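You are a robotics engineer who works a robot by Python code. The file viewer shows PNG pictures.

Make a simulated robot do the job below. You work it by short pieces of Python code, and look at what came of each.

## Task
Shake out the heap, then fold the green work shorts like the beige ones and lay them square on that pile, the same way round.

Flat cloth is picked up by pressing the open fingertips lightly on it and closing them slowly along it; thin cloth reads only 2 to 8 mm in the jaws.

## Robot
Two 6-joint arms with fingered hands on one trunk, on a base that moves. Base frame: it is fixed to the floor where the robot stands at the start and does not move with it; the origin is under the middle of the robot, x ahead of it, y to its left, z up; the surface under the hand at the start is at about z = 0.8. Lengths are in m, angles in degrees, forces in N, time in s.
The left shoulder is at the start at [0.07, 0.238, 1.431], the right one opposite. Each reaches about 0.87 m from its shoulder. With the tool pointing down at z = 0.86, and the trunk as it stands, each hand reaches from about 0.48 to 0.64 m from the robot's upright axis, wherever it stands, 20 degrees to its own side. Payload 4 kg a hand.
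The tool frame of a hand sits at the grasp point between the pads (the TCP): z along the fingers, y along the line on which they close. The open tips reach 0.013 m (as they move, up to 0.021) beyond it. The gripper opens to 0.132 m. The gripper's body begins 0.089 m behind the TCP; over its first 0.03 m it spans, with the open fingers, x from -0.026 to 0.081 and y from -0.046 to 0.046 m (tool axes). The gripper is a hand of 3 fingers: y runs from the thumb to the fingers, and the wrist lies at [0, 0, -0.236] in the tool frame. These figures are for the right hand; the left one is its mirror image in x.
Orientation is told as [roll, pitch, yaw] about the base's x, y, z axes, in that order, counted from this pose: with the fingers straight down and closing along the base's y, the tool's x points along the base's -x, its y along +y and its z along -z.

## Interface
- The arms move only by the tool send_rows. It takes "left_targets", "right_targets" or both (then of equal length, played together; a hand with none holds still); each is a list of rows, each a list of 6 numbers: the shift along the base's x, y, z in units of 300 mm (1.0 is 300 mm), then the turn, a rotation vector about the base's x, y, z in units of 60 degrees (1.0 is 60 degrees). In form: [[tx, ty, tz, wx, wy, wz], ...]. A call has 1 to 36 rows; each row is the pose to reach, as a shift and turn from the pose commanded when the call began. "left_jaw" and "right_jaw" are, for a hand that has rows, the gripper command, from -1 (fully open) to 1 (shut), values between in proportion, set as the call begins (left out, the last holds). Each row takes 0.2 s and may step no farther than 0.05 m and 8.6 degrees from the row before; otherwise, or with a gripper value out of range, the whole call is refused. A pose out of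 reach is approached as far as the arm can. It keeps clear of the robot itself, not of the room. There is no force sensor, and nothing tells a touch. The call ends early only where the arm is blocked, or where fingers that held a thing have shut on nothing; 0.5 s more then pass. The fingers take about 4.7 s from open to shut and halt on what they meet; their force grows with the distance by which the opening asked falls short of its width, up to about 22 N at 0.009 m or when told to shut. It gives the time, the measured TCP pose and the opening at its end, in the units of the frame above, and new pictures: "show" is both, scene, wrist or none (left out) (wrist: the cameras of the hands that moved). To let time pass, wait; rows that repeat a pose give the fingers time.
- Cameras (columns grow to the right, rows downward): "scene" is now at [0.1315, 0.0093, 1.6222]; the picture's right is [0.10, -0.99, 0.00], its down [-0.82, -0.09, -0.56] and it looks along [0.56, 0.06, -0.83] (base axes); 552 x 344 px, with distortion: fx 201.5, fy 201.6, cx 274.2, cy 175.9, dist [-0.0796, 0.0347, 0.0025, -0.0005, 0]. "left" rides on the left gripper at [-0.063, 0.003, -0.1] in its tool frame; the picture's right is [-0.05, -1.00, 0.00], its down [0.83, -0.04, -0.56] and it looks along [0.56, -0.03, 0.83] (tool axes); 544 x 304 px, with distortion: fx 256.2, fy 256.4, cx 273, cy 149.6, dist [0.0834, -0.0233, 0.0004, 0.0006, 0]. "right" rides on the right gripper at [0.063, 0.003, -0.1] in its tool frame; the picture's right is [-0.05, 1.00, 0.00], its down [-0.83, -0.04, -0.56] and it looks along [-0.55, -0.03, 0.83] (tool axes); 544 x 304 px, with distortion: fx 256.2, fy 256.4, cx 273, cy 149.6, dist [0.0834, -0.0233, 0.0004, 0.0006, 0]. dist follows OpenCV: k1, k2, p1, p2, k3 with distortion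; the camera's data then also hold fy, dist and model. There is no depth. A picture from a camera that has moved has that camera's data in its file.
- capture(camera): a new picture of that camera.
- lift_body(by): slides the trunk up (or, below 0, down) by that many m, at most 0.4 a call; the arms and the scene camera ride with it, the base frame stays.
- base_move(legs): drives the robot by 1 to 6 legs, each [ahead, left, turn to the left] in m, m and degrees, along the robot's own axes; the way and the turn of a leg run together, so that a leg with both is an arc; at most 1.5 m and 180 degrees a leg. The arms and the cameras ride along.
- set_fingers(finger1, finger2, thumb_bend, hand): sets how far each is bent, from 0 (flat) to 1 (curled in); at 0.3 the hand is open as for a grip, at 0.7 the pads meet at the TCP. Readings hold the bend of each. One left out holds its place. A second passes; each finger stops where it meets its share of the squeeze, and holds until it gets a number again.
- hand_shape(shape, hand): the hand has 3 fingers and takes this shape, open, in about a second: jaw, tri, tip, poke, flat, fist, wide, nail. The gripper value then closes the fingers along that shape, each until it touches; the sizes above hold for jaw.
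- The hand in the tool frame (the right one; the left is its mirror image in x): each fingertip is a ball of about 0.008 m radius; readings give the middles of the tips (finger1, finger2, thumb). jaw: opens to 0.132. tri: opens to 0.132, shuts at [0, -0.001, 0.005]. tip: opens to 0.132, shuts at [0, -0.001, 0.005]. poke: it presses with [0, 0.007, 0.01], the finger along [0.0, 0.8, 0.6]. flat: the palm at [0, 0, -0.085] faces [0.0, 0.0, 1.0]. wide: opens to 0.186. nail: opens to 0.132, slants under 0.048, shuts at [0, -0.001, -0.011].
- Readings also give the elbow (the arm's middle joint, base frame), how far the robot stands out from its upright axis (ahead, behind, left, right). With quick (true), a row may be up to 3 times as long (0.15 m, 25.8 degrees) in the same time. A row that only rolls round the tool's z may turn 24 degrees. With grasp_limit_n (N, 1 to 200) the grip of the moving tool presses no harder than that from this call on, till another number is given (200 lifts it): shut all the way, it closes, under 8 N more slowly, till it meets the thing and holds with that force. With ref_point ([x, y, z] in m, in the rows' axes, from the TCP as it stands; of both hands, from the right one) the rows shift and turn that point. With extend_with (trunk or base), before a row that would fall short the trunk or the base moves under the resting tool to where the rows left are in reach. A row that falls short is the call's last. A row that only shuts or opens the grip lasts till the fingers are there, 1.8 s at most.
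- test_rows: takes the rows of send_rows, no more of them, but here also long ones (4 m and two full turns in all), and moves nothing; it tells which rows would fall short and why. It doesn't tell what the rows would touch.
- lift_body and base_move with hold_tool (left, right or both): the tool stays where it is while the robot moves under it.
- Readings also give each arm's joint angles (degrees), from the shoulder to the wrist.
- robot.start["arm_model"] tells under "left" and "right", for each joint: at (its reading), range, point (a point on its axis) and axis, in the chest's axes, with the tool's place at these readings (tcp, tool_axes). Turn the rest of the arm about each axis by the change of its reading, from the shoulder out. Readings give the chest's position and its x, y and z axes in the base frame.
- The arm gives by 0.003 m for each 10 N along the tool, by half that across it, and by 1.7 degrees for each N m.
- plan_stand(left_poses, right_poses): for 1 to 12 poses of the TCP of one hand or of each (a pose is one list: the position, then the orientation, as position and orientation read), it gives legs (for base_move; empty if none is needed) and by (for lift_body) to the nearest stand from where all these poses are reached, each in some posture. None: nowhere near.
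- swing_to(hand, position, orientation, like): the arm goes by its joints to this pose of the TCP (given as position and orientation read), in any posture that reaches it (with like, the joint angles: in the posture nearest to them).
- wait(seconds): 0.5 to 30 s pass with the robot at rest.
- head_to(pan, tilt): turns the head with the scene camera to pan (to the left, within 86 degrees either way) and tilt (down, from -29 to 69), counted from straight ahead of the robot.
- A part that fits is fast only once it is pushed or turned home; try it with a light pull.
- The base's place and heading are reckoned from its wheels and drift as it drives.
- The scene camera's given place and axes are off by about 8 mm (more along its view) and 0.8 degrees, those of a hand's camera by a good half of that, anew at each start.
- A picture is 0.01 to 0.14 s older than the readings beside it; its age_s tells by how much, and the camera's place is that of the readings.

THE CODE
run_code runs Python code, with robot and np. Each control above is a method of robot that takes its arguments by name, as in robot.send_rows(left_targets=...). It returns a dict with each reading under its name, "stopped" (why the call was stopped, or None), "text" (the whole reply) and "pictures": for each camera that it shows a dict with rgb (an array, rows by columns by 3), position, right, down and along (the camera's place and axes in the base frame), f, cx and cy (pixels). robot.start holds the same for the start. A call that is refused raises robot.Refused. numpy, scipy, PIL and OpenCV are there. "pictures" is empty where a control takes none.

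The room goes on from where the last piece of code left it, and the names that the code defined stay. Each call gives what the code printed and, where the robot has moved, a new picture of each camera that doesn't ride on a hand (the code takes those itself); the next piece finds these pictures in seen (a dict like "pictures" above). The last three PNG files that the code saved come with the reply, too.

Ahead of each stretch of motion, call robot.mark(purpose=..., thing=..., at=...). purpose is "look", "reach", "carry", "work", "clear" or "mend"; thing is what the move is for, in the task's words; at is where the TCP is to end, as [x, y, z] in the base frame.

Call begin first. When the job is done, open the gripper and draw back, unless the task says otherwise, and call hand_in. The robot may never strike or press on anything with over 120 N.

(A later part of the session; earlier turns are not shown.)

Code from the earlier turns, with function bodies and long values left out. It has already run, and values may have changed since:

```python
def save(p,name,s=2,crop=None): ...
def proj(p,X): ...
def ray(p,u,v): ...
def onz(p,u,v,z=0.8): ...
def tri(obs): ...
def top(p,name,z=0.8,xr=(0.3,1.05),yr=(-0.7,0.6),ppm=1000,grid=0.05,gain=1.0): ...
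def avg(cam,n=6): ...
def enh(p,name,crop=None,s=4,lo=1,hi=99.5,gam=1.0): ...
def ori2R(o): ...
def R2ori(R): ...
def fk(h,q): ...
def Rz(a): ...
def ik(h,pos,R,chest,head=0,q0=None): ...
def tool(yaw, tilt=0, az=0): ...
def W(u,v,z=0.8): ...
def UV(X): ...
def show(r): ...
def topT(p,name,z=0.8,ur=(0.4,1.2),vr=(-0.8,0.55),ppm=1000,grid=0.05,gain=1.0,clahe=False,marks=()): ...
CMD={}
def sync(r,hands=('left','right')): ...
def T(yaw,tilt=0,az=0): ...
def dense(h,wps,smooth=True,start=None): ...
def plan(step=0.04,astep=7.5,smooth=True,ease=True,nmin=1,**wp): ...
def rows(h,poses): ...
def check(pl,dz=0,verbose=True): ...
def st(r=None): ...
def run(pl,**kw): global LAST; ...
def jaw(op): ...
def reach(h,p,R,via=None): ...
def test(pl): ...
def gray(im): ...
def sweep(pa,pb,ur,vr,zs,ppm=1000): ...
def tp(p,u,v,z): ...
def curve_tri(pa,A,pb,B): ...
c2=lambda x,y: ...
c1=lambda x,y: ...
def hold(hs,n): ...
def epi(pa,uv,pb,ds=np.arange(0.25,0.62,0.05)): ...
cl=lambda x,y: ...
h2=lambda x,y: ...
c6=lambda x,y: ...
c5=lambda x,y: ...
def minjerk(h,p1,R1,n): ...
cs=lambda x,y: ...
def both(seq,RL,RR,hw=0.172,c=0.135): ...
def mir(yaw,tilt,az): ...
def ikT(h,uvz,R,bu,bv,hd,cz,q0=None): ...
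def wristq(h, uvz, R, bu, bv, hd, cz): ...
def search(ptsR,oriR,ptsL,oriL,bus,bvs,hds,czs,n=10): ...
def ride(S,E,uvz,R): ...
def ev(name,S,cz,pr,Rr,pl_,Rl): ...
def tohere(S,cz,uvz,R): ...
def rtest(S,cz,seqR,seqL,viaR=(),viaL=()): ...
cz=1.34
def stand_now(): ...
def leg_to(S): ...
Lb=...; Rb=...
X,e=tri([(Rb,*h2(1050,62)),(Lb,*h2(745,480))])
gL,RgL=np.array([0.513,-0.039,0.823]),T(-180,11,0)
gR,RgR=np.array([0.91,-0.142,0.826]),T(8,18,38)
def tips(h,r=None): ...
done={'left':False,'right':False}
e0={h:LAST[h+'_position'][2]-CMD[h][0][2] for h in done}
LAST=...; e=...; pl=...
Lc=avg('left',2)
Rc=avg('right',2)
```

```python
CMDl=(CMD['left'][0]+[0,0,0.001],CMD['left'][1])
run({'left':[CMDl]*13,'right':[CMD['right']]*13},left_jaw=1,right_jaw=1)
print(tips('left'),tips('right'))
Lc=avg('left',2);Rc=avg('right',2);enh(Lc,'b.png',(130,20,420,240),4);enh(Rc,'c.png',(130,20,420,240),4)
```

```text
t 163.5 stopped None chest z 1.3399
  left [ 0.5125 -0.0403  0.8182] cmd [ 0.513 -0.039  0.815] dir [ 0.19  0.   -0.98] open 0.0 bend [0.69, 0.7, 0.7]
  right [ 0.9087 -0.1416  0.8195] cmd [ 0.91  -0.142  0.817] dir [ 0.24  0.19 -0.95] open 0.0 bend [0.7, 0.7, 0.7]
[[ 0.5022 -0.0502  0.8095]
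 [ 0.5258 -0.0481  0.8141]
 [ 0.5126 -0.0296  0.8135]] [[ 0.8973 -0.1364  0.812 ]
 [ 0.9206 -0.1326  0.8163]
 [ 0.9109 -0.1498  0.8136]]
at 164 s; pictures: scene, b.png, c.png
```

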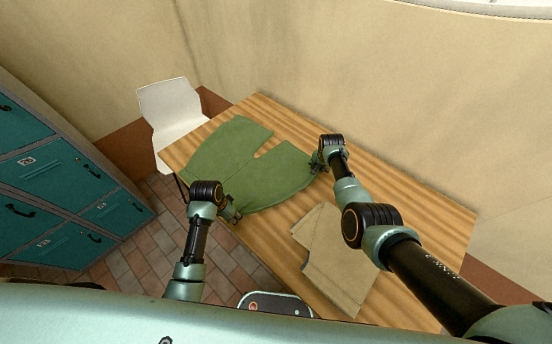

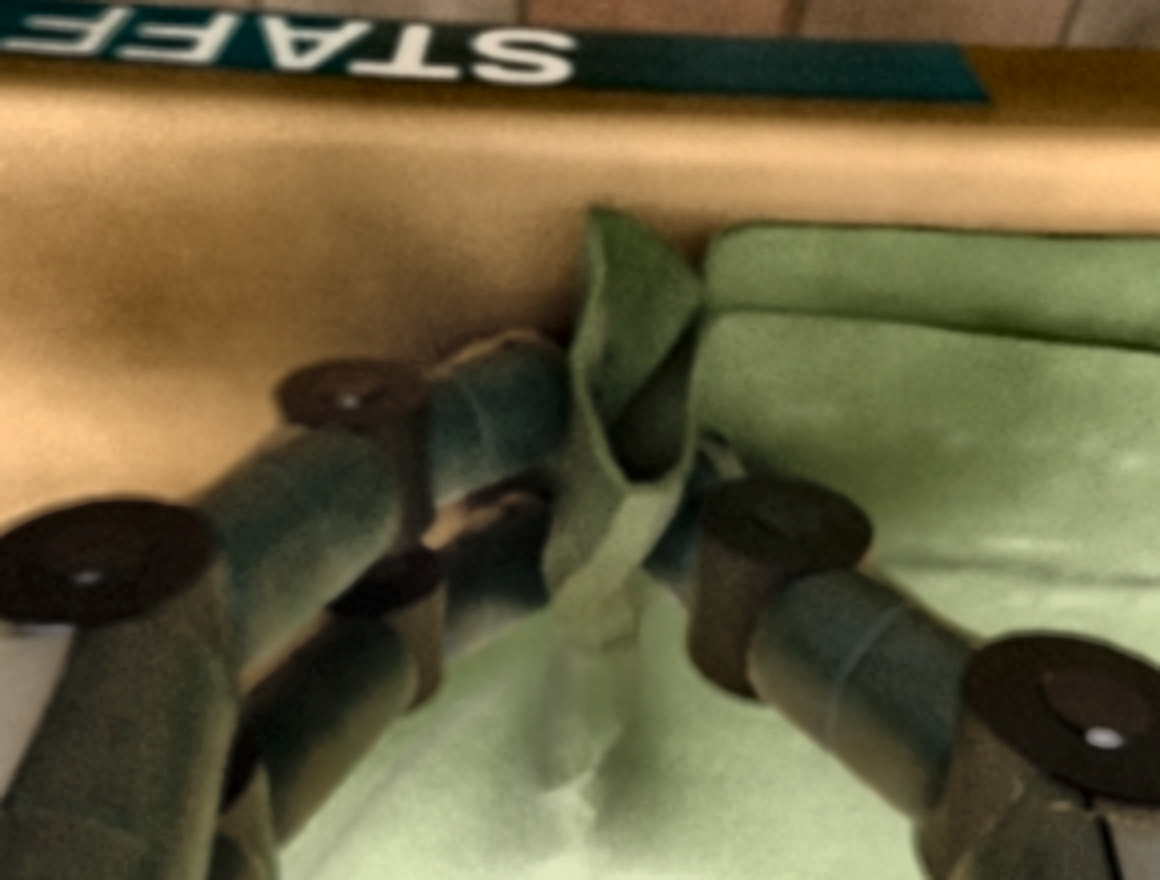

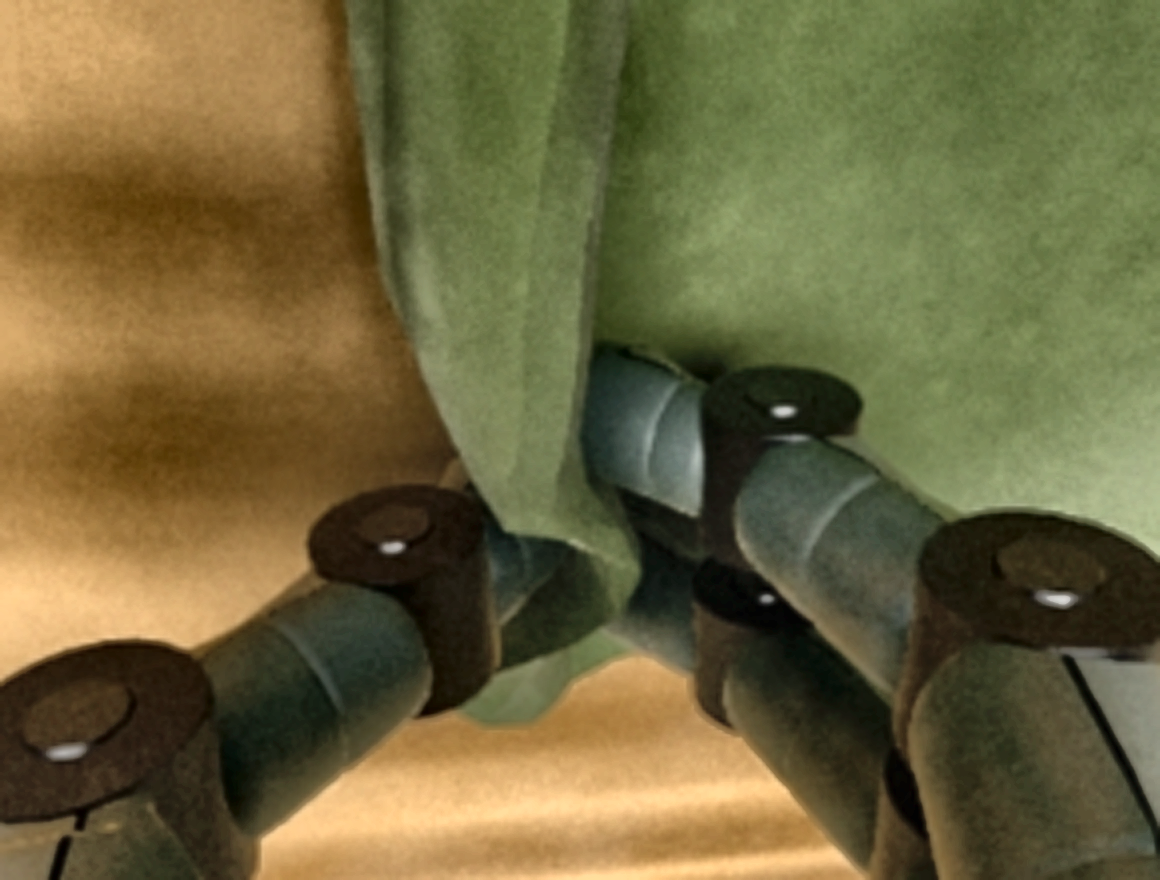

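```python
Sc=avg('scene',3);topT(Sc,'a.png',ur=(0.4,1.05),vr=(-0.3,0.52),ppm=1200)
aR,RaR=np.array([0.90,-0.065,0.995]),T(4,52,72); aL,RaL=np.array([0.518,-0.005,0.90]),T(-180,34,-35)
pl=plan(step=0.03,astep=6,right=[(W(0.905,-0.125,0.90),T(6,32,58)),(W(*aR),RaR)],left=[(W(0.515,-0.032,0.855),T(-180,20,-20)),(W(*aL),RaL)])
if check(pl) and test(pl):
    robot.mark(purpose='work',thing='fold the green work shorts leg on leg',at=list(W(0.91,0.40,0.835)))
    run(pl)
    Sd=avg('scene',2);enh(Sd,'b.png',(150,80,380,260),5);enh(avg('right',1),'c.png',None,2)
```

```text
right 8 err 0 maxjump 13 q [ 31.  -9.   0.  75.  21. -62. -59.] elbow [ 0.6  -0.44  1.08] min elbow z 1.08
left 8 err 0 maxjump 8 q [  -1.   23.    0.  107.   54.  -89. -116.] elbow [ 0.14 -0.09  1.04] min elbow z 1.02
test: ok
t 166.6 stopped None chest z 1.3399
  left [ 0.5171 -0.0059  0.9001] cmd [ 0.518 -0.005  0.9  ] dir [ 0.46 -0.32 -0.83] open 0.0 bend [0.71, 0.71, 0.7]
  right [ 0.8989 -0.065   0.9964] cmd [ 0.9   -0.065  0.995] dir [ 0.24  0.75 -0.62] open 0.0 bend [0.71, 0.71, 0.7]
at 167 s; pictures: scene, a.png, b.png, c.png
```

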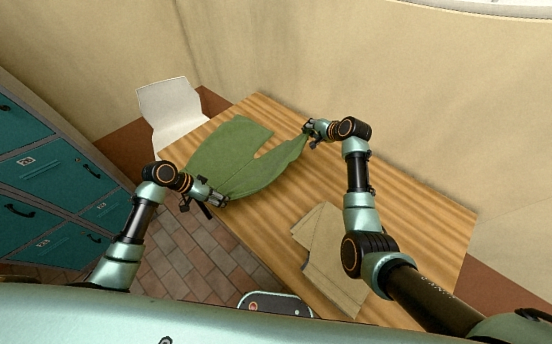

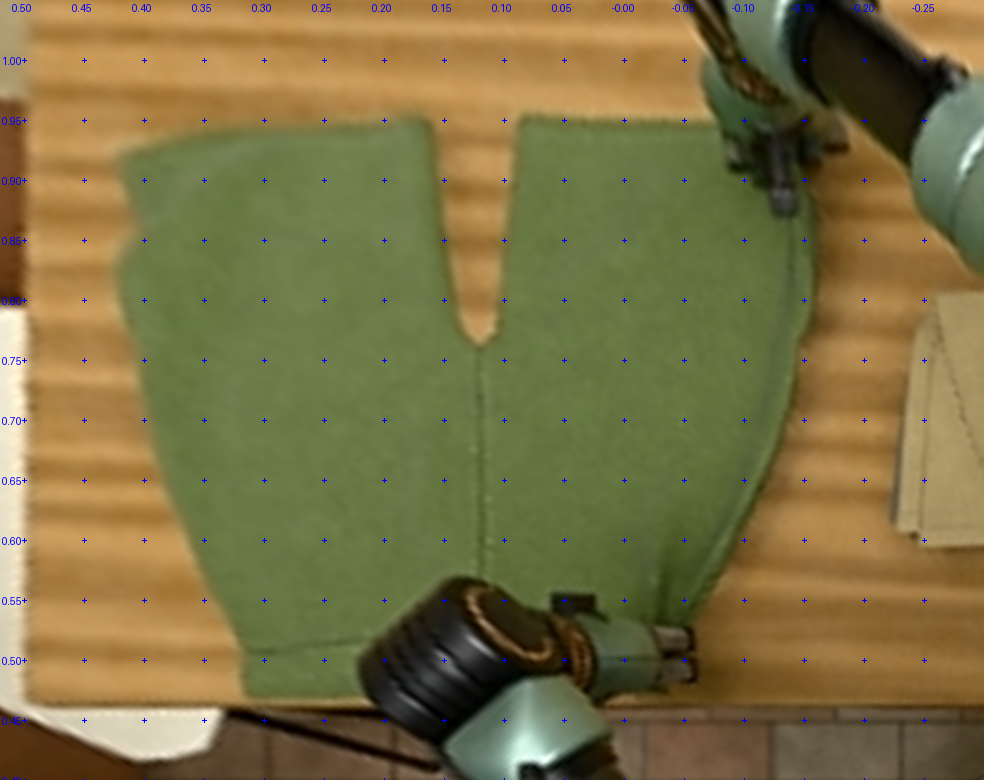

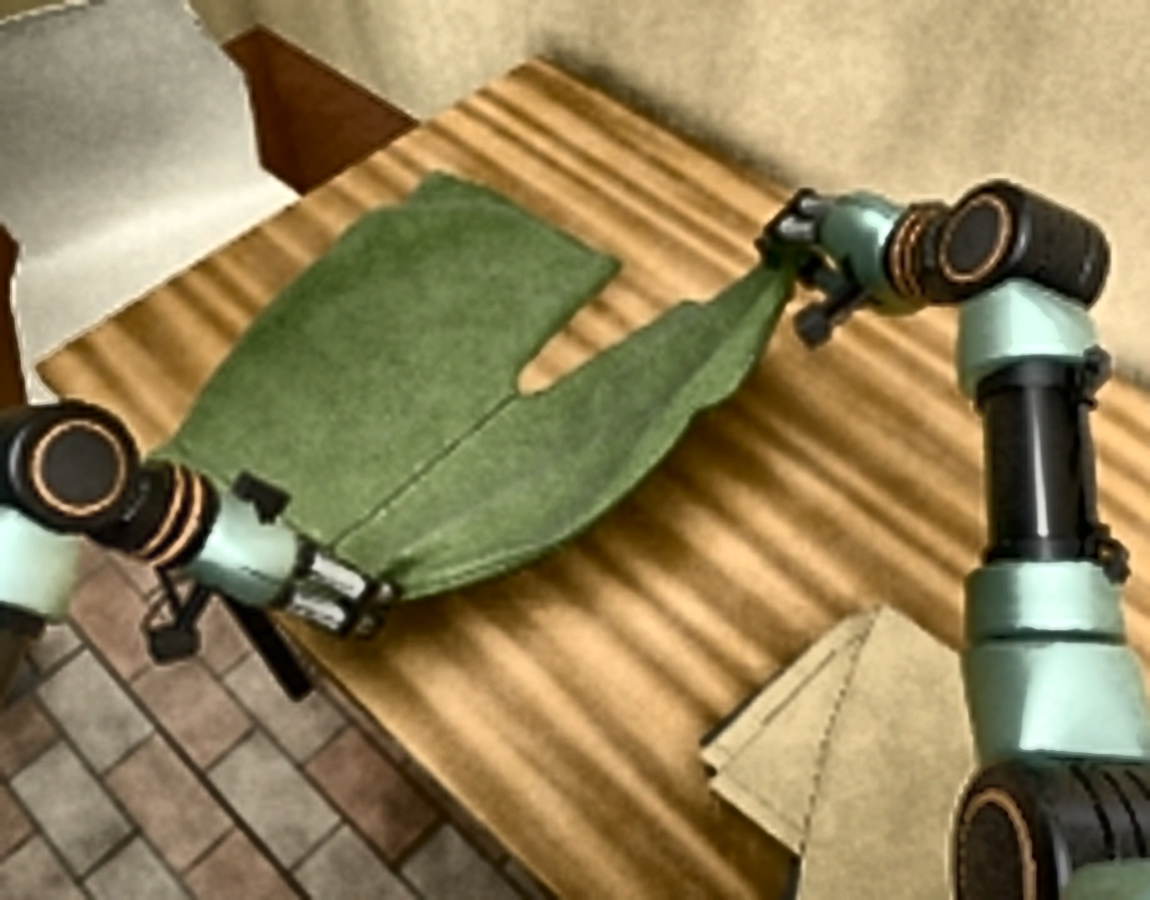

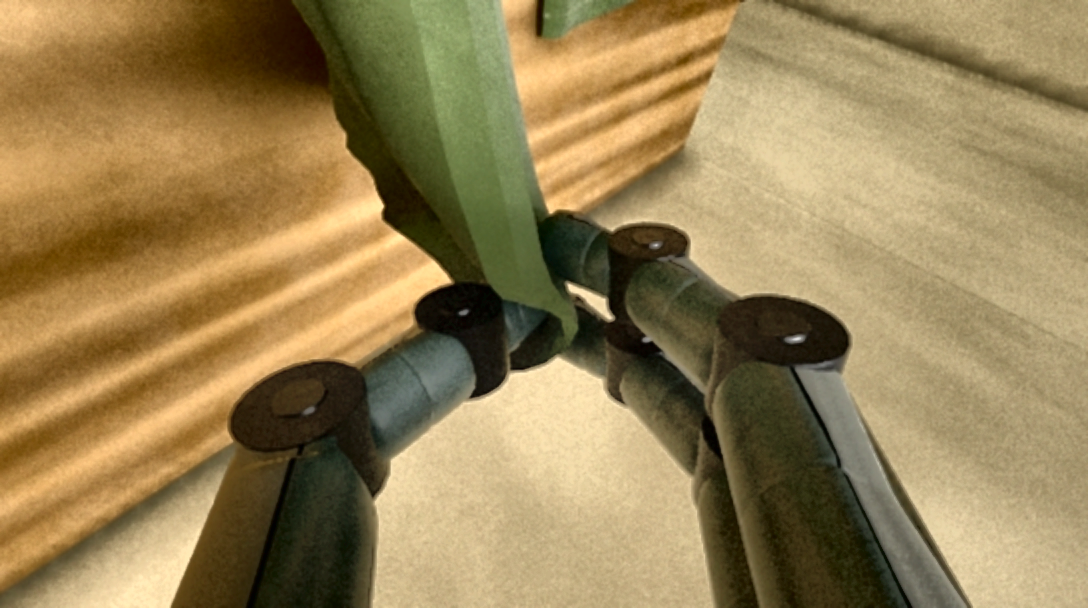

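```python
N,_=stand_now(); MM=(0.347,-0.235,45.5)
print(ride(N,MM,UV(CMD['left'][0]),np.eye(3))[0],ride(N,MM,UV(CMD['right'][0]),np.eye(3))[0],leg_to(MM))
LAST=robot.base_move(legs=[leg_to(MM)]); sync(LAST); st(); print(stand_now())
Se=avg('scene',2);enh(Se,'a.png',(170,100,400,280),5);topT(Se,'b.png',ur=(0.4,1.05),vr=(-0.1,0.55),ppm=1500);enh(avg('left',1),'c.png',None,2)
```

```text
[0.50817544 0.22850693 0.9       ] [0.89485437 0.23035337 0.995     ] [0.17932354736251355, 0.1119027264178831, 9.200000000000003]
t 169.2 stopped None chest z 1.3398
  left [0.5051 0.233  0.8999] cmd [0.5051 0.233  0.8999] dir [ 0.5  -0.24 -0.83] open 0.0 bend [0.71, 0.71, 0.7]
  right [0.8915 0.236  0.9962] cmd [0.8915 0.236  0.9962] dir [ 0.12  0.78 -0.62] open 0.0 bend [0.71, 0.72, 0.7]
((np.float64(0.34467361122262447), np.float64(-0.22922188996618073), 45.5), 1.3398)
at 170 s; pictures: scene, a.png, b.png, c.png
```

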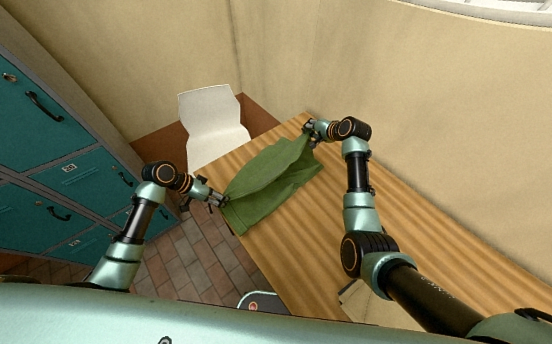

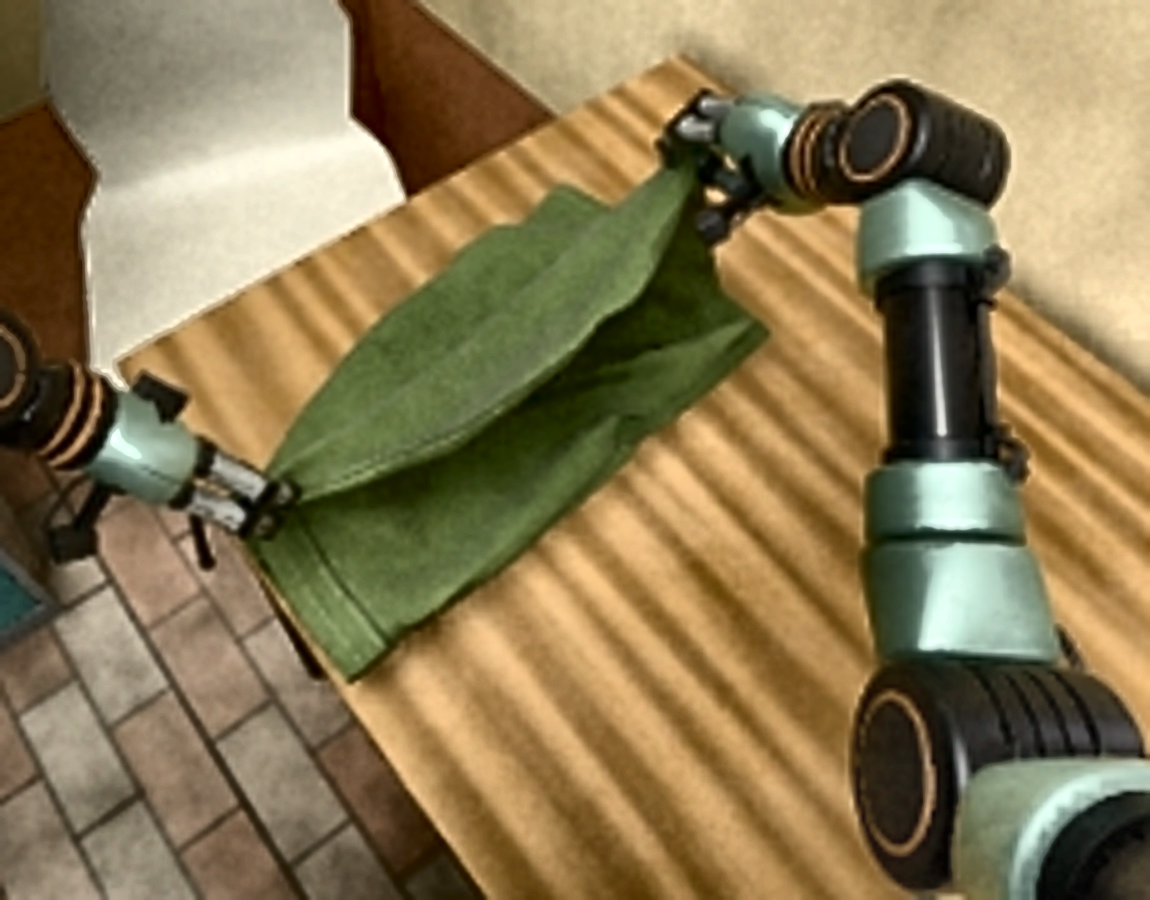

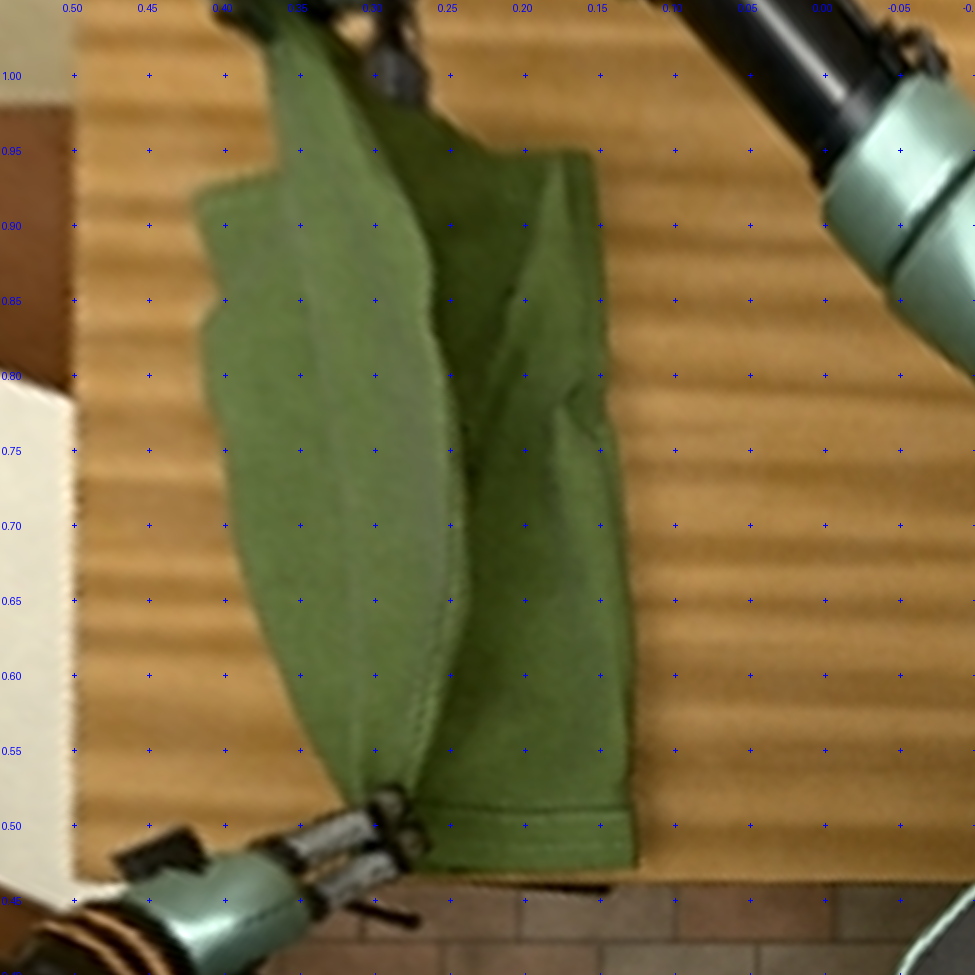

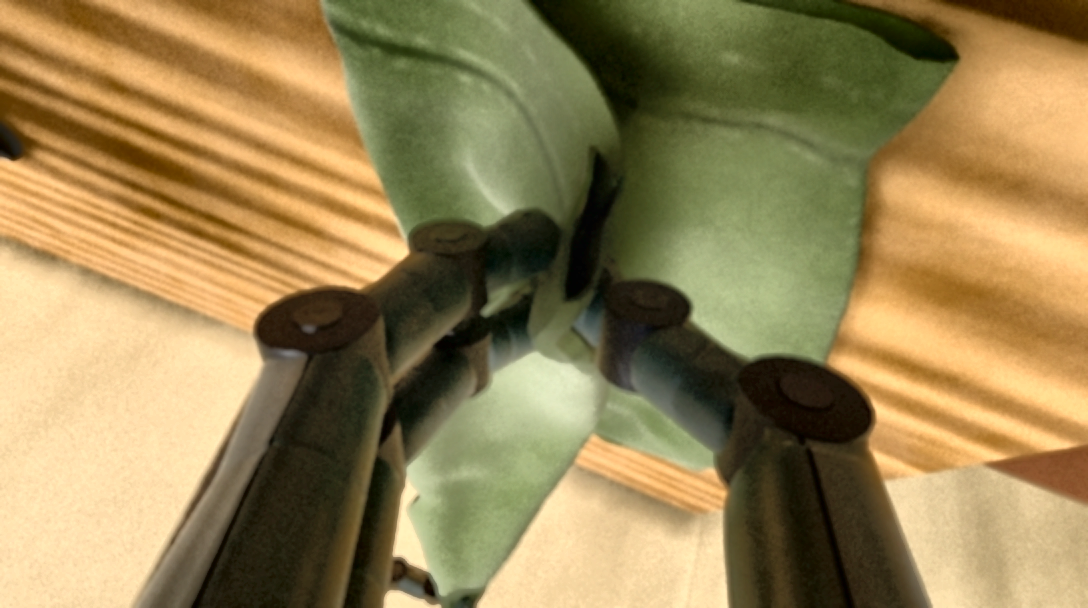

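```python
EE=(0.345,-0.10,46)
bR,RbR=UV(CMD['right'][0]),CMD['right'][1];bL,RbL=UV(CMD['left'][0]),CMD['left'][1]
eR,ReR=np.array([0.905,0.355,0.838]),T(5,28,60); eL,ReL=np.array([0.51,0.262,0.838]),T(-180,36,-62)
ev('B@E',EE,cz,bR,RbR,bL,RbL);ev('end',EE,cz,eR,ReR,eL,ReL);ev('sweep',EE,cz,eR+[0,0.075,0.0],T(5,42,70),eL+[0,0.07,0],T(-180,25,-60))
rtest(EE,cz,[(bR,RbR),(eR,ReR),(eR+[0,0.075,0.0],T(5,42,70))],[(bL,RbL),(eL,ReL),(eL+[0,0.07,0],T(-180,25,-60))])
```

```text
B@E     [0.892 0.236 0.996] e0 m14 [ 13.   6.   0. 101.  34. -70. -55.] | [0.505 0.233 0.9  ] e0 m10 [ -17.    2.    0.  125.   34.  -95. -119.] elb [0.17 0.07 1.03]
end     [0.905 0.355 0.838] e0 m3 [ 46. -12.   0.  30.  -6. -49. -39.] | [0.51  0.262 0.838] e0 m6 [   1.    5.    0.   96.   41. -106. -128.] elb [0.22 0.16 1.02]
sweep   [0.905 0.43  0.838] e23 m-7 [ 53. -12.   0.  11.   9. -22. -48.] | [0.51  0.332 0.838] e0 m7 [   7.    7.    0.   92.   32. -105. -130.] elb [0.24 0.19 1.03]
  robot: [('right hand would fall short', 'row 3 (row 3: the arm is stretched; short by 0.042 m and 9.0 degrees; the last pose is in reach with the trunk moved by -0.05 m; with extend_with the robot look')]
at 170 s; pictures: scene
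```

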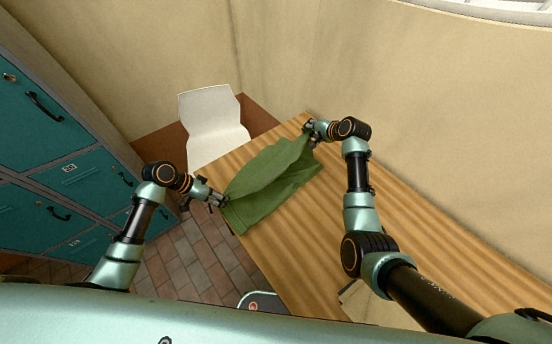

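```python
EE=(0.35,-0.07,45.5)
ev('B@E',EE,cz,bR,RbR,bL,RbL);ev('end',EE,cz,eR,ReR,eL,ReL);ev('sweep',EE,cz,eR+[0,0.07,0.0],T(5,42,72),eL+[0,0.07,0],T(-180,25,-60))
rtest(EE,cz,[(bR,RbR),(eR,ReR),(eR+[0,0.07,0.0],T(5,42,72))],[(bL,RbL),(eL,ReL),(eL+[0,0.07,0],T(-180,25,-60))])
EE=(0.35,-0.078,45.5)
LAST=robot.base_move(legs=[leg_to(EE)],hold_tool='both'); print(LAST['stopped']); st(); sync(LAST); print(stand_now())
Se=avg('scene',3);topT(Se,'a.png',ur=(0.4,1.05),vr=(-0.1,0.55),ppm=1500);Le=avg('left',2);topT(Le,'b.png',z=0.808,ur=(0.42,0.70),vr=(0.05,0.42),ppm=3000,grid=0.02);Re=avg('right',2);enh(Re,'c.png',None,2)
```

```text
B@E     [0.892 0.236 0.996] e0 m17 [ 10.   9.   0. 106.  37. -71. -54.] | [0.505 0.233 0.9  ] e0 m4 [ -23.   -4.    0.  129.   29.  -95. -122.] elb [0.18 0.06 1.03]
end     [0.905 0.355 0.838] e0 m-1 [ 36. -12.   0.  47.  -6. -57. -43.] | [0.51  0.262 0.838] e0 m6 [  -4.    3.    0.  101.   39. -106. -128.] elb [0.22 0.16 1.02]
sweep   [0.905 0.425 0.838] e0 m-1 [ 50. -11.   0.  17.  14. -28. -54.] | [0.51  0.332 0.838] e0 m6 [   2.    5.    0.   98.   30. -106. -129.] elb [0.24 0.19 1.02]
  robot: ok
None
t 173.7 stopped None chest z 1.3399
  left [0.5109 0.2332 0.9   ] cmd [0.5051 0.233  0.8999] dir [ 0.5  -0.24 -0.83] open 0.0 bend [0.71, 0.71, 0.7]
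  right [0.8976 0.2352 0.9962] cmd [0.8915 0.236  0.9962] dir [ 0.12  0.78 -0.62] open 0.0 bend [0.71, 0.72, 0.7]
((np.float64(0.35695356256747807), np.float64(-0.0750800630827289), 45.5), 1.3399)
at 174 s; pictures: scene, a.png, b.png, c.png
```

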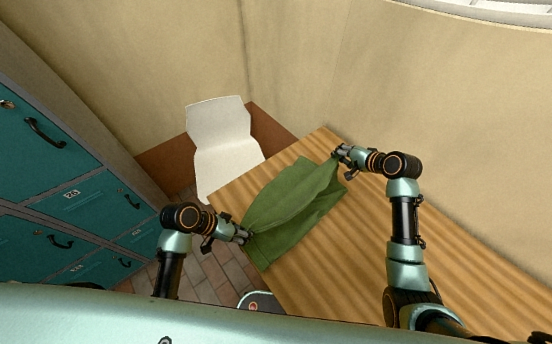

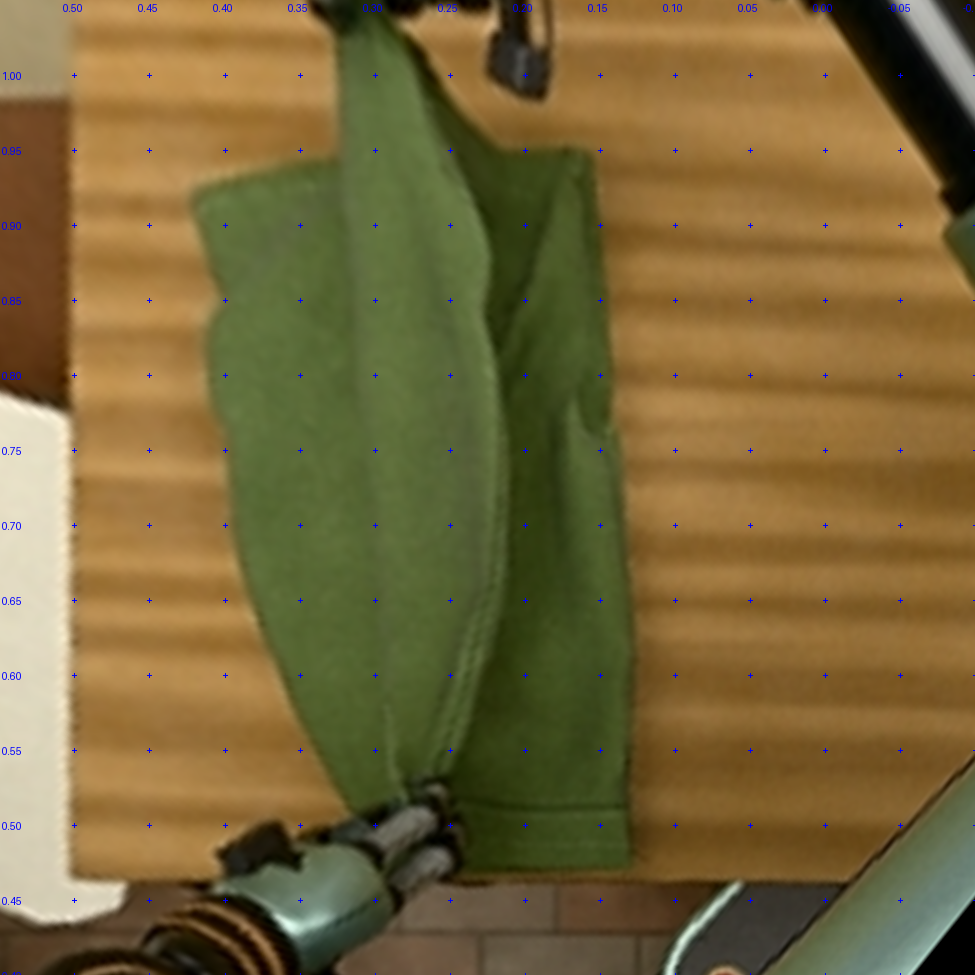

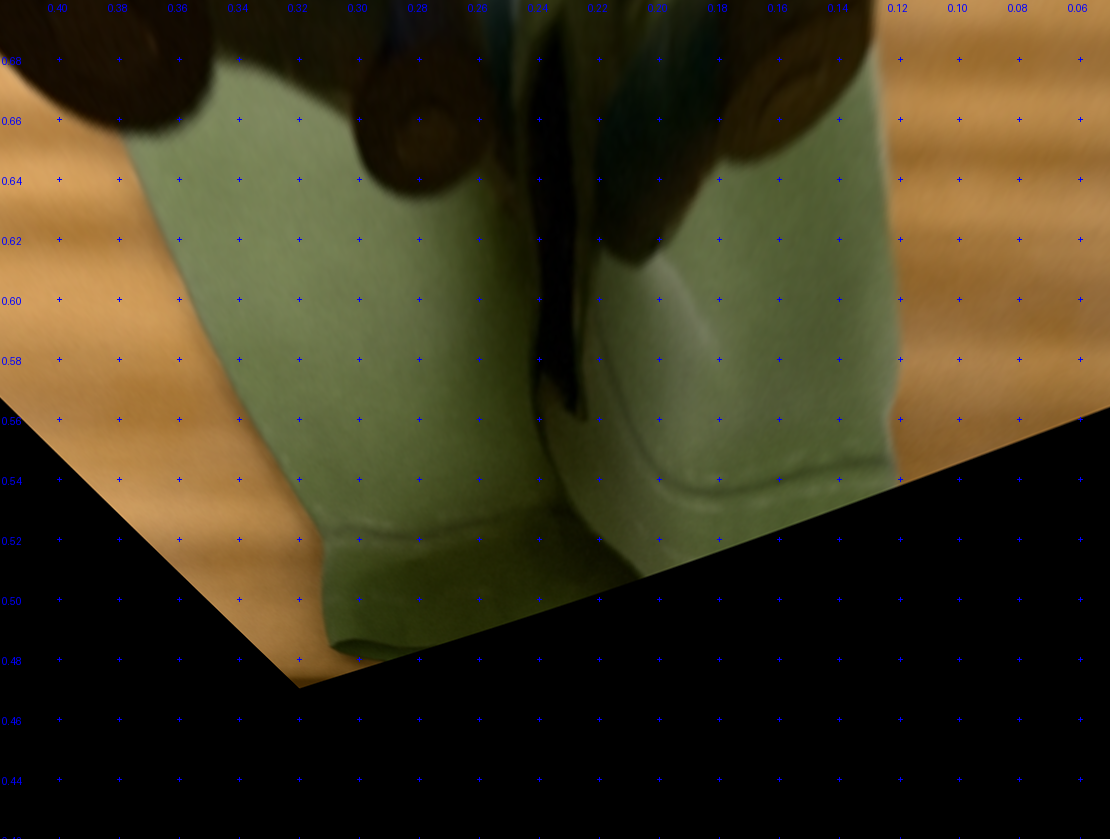

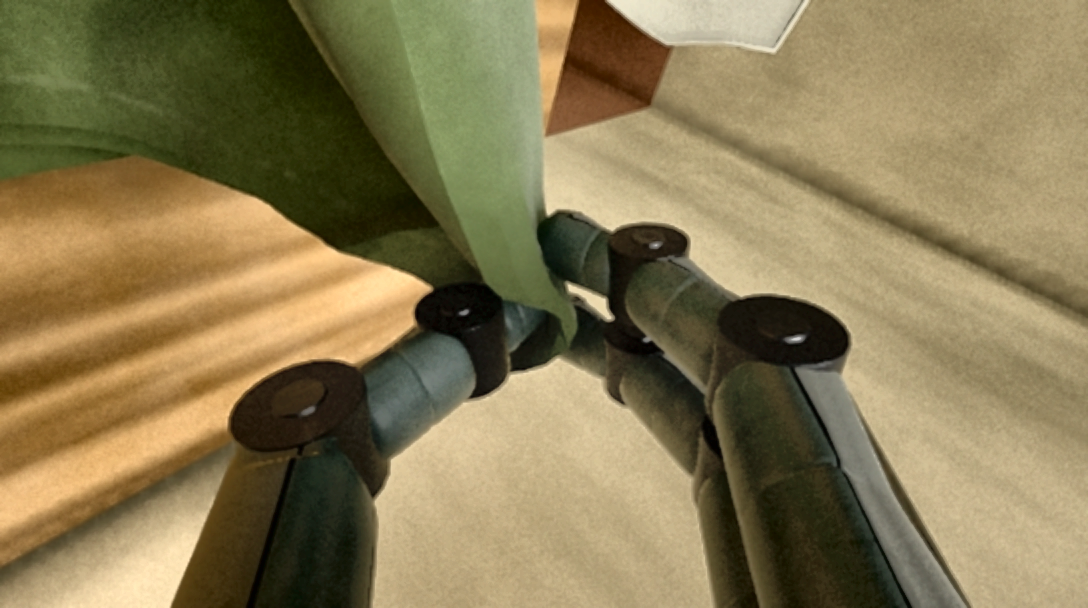

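```python
eR,ReR=np.array([0.905,0.357,0.84]),T(5,29,65); eL,ReL=np.array([0.511,0.263,0.84]),T(-180,36,-62)
pl=plan(step=0.03,astep=6,right=[(W(0.90,0.315,0.93),T(5,44,72)),(W(*eR),ReR)],left=[(W(0.511,0.252,0.872),T(-180,35,-45)),(W(*eL),ReL)])
if check(pl) and test(pl):
    run(pl)
    Se=avg('scene',3);topT(Se,'a.png',ur=(0.4,1.05),vr=(-0.1,0.55),ppm=1500,clahe=True);Le=avg('left',2);enh(Le,'b.png',None,2);Re=avg('right',2);enh(Re,'c.png',None,2)
```

```text
right 8 err 0 maxjump 12 q [ 37. -12.   0.  46.  -3. -55. -44.] elbow [0.68 0.   1.11] min elbow z 1.03
left 8 err 0 maxjump 4 q [  -3.    5.    0.  101.   41. -106. -127.] elbow [0.22 0.16 1.02] min elbow z 1.02
test: ok
t 175.8 stopped None chest z 1.3399
  left [0.5112 0.2639 0.84  ] cmd [0.511 0.263 0.84 ] dir [ 0.28 -0.52 -0.81] open 0.0 bend [0.71, 0.71, 0.7]
  right [0.9047 0.3586 0.8397] cmd [0.905 0.357 0.84 ] dir [ 0.2   0.44 -0.87] open 0.0 bend [0.71, 0.71, 0.7]
at 176 s; pictures: scene, a.png, b.png, c.png
```

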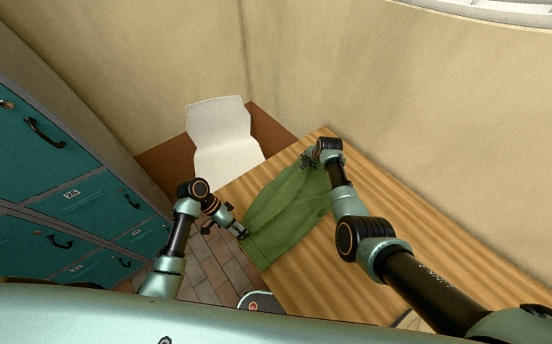

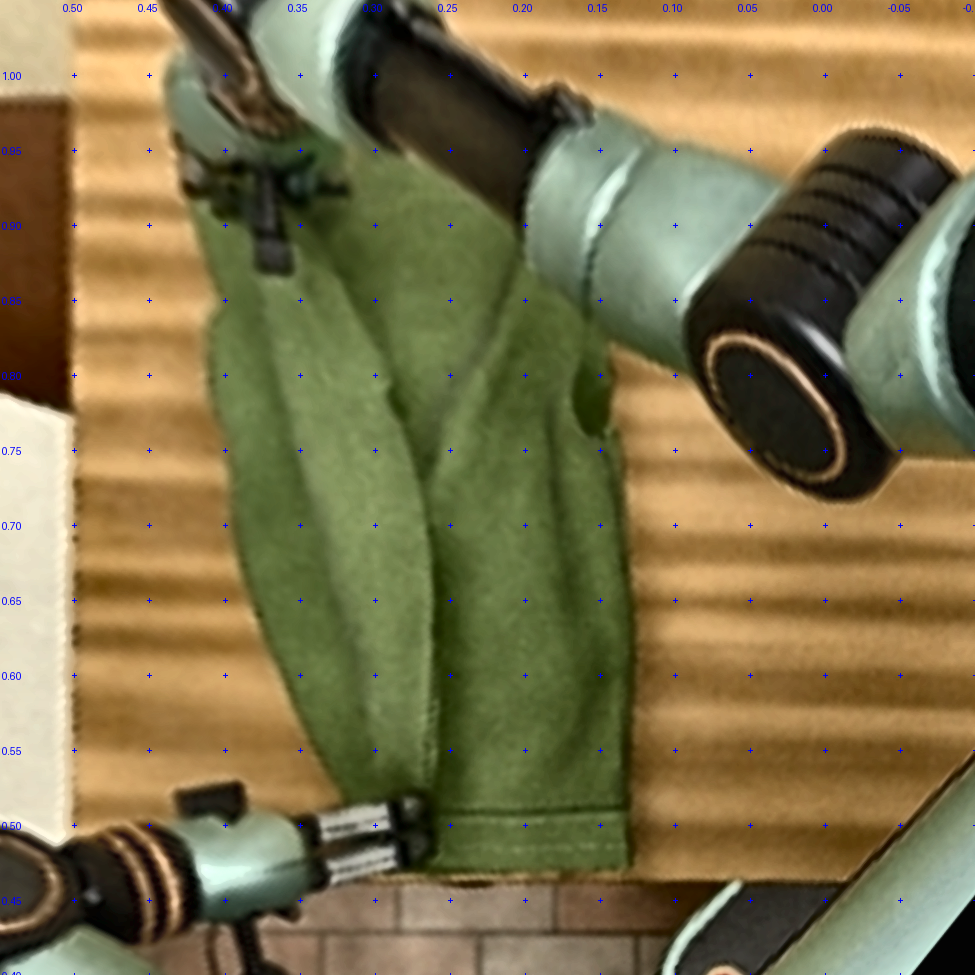

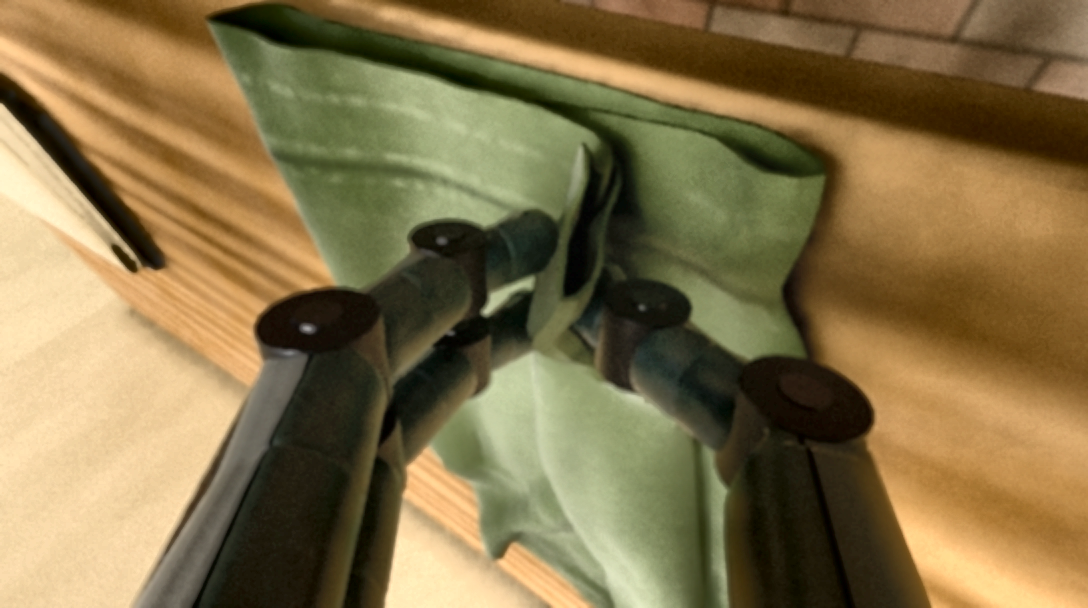

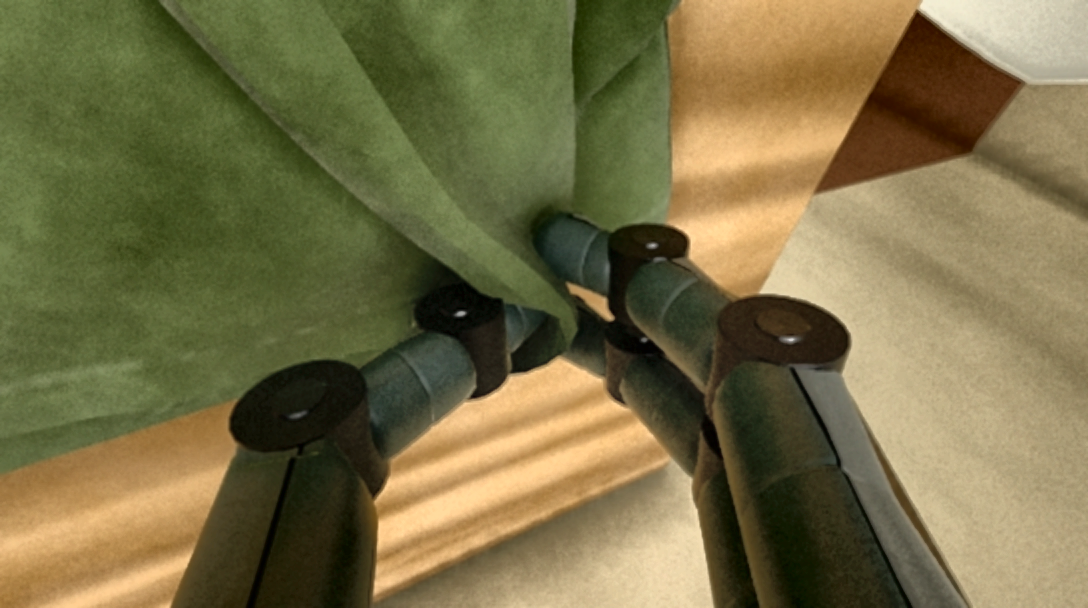

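```python
pl=plan(step=0.018,astep=6,right=[(W(0.902,0.425,0.848),T(5,40,72))],left=[(W(0.513,0.335,0.844),T(-180,22,-50))])
if check(pl) and test(pl):
    run(hold(['left','right'],1),left_jaw=jaw(0.024),right_jaw=jaw(0.024))
    Se=avg('scene',2);topT(Se,'b.png',ur=(0.4,1.05),vr=(-0.1,0.55),ppm=1200,clahe=True)
    run(pl)
    Se=avg('scene',3);topT(Se,'a.png',ur=(0.4,1.05),vr=(-0.1,0.55),ppm=1500,clahe=True);Le=avg('left',2);Re=avg('right',2);enh({'rgb':np.vstack([Le['rgb'],Re['rgb']])},'c.png',None,2)
```

```text
right 6 err 0 maxjump 7 q [ 49. -12.   0.  22.   8. -34. -48.] elbow [0.7  0.03 1.16] min elbow z 1.11
left 6 err 0 maxjump 3 q [   0.    6.    0.  103.   28. -103. -129.] elbow [0.23 0.18 1.02] min elbow z 1.02
test: ok
t 177.1 stopped None chest z 1.3399
  left [0.5105 0.2637 0.8394] cmd [0.511 0.263 0.84 ] dir [ 0.28 -0.52 -0.81] open 0.0248 bend [0.63, 0.63, 0.63]
  right [0.9045 0.358  0.8399] cmd [0.905 0.357 0.84 ] dir [ 0.2   0.44 -0.87] open 0.0245 bend [0.62, 0.63, 0.63]
t 179.4 stopped None chest z 1.3399
  left [0.5123 0.3358 0.8439] cmd [0.513 0.335 0.844] dir [ 0.25 -0.29 -0.93] open 0.0245 bend [0.63, 0.63, 0.63]
  right [0.9019 0.4263 0.847 ] cmd [0.902 0.425 0.848] dir [ 0.2   0.61 -0.77] open 0.0245 bend [0.63, 0.63, 0.63]
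at 180 s; pictures: scene, b.png, a.png, c.png
```

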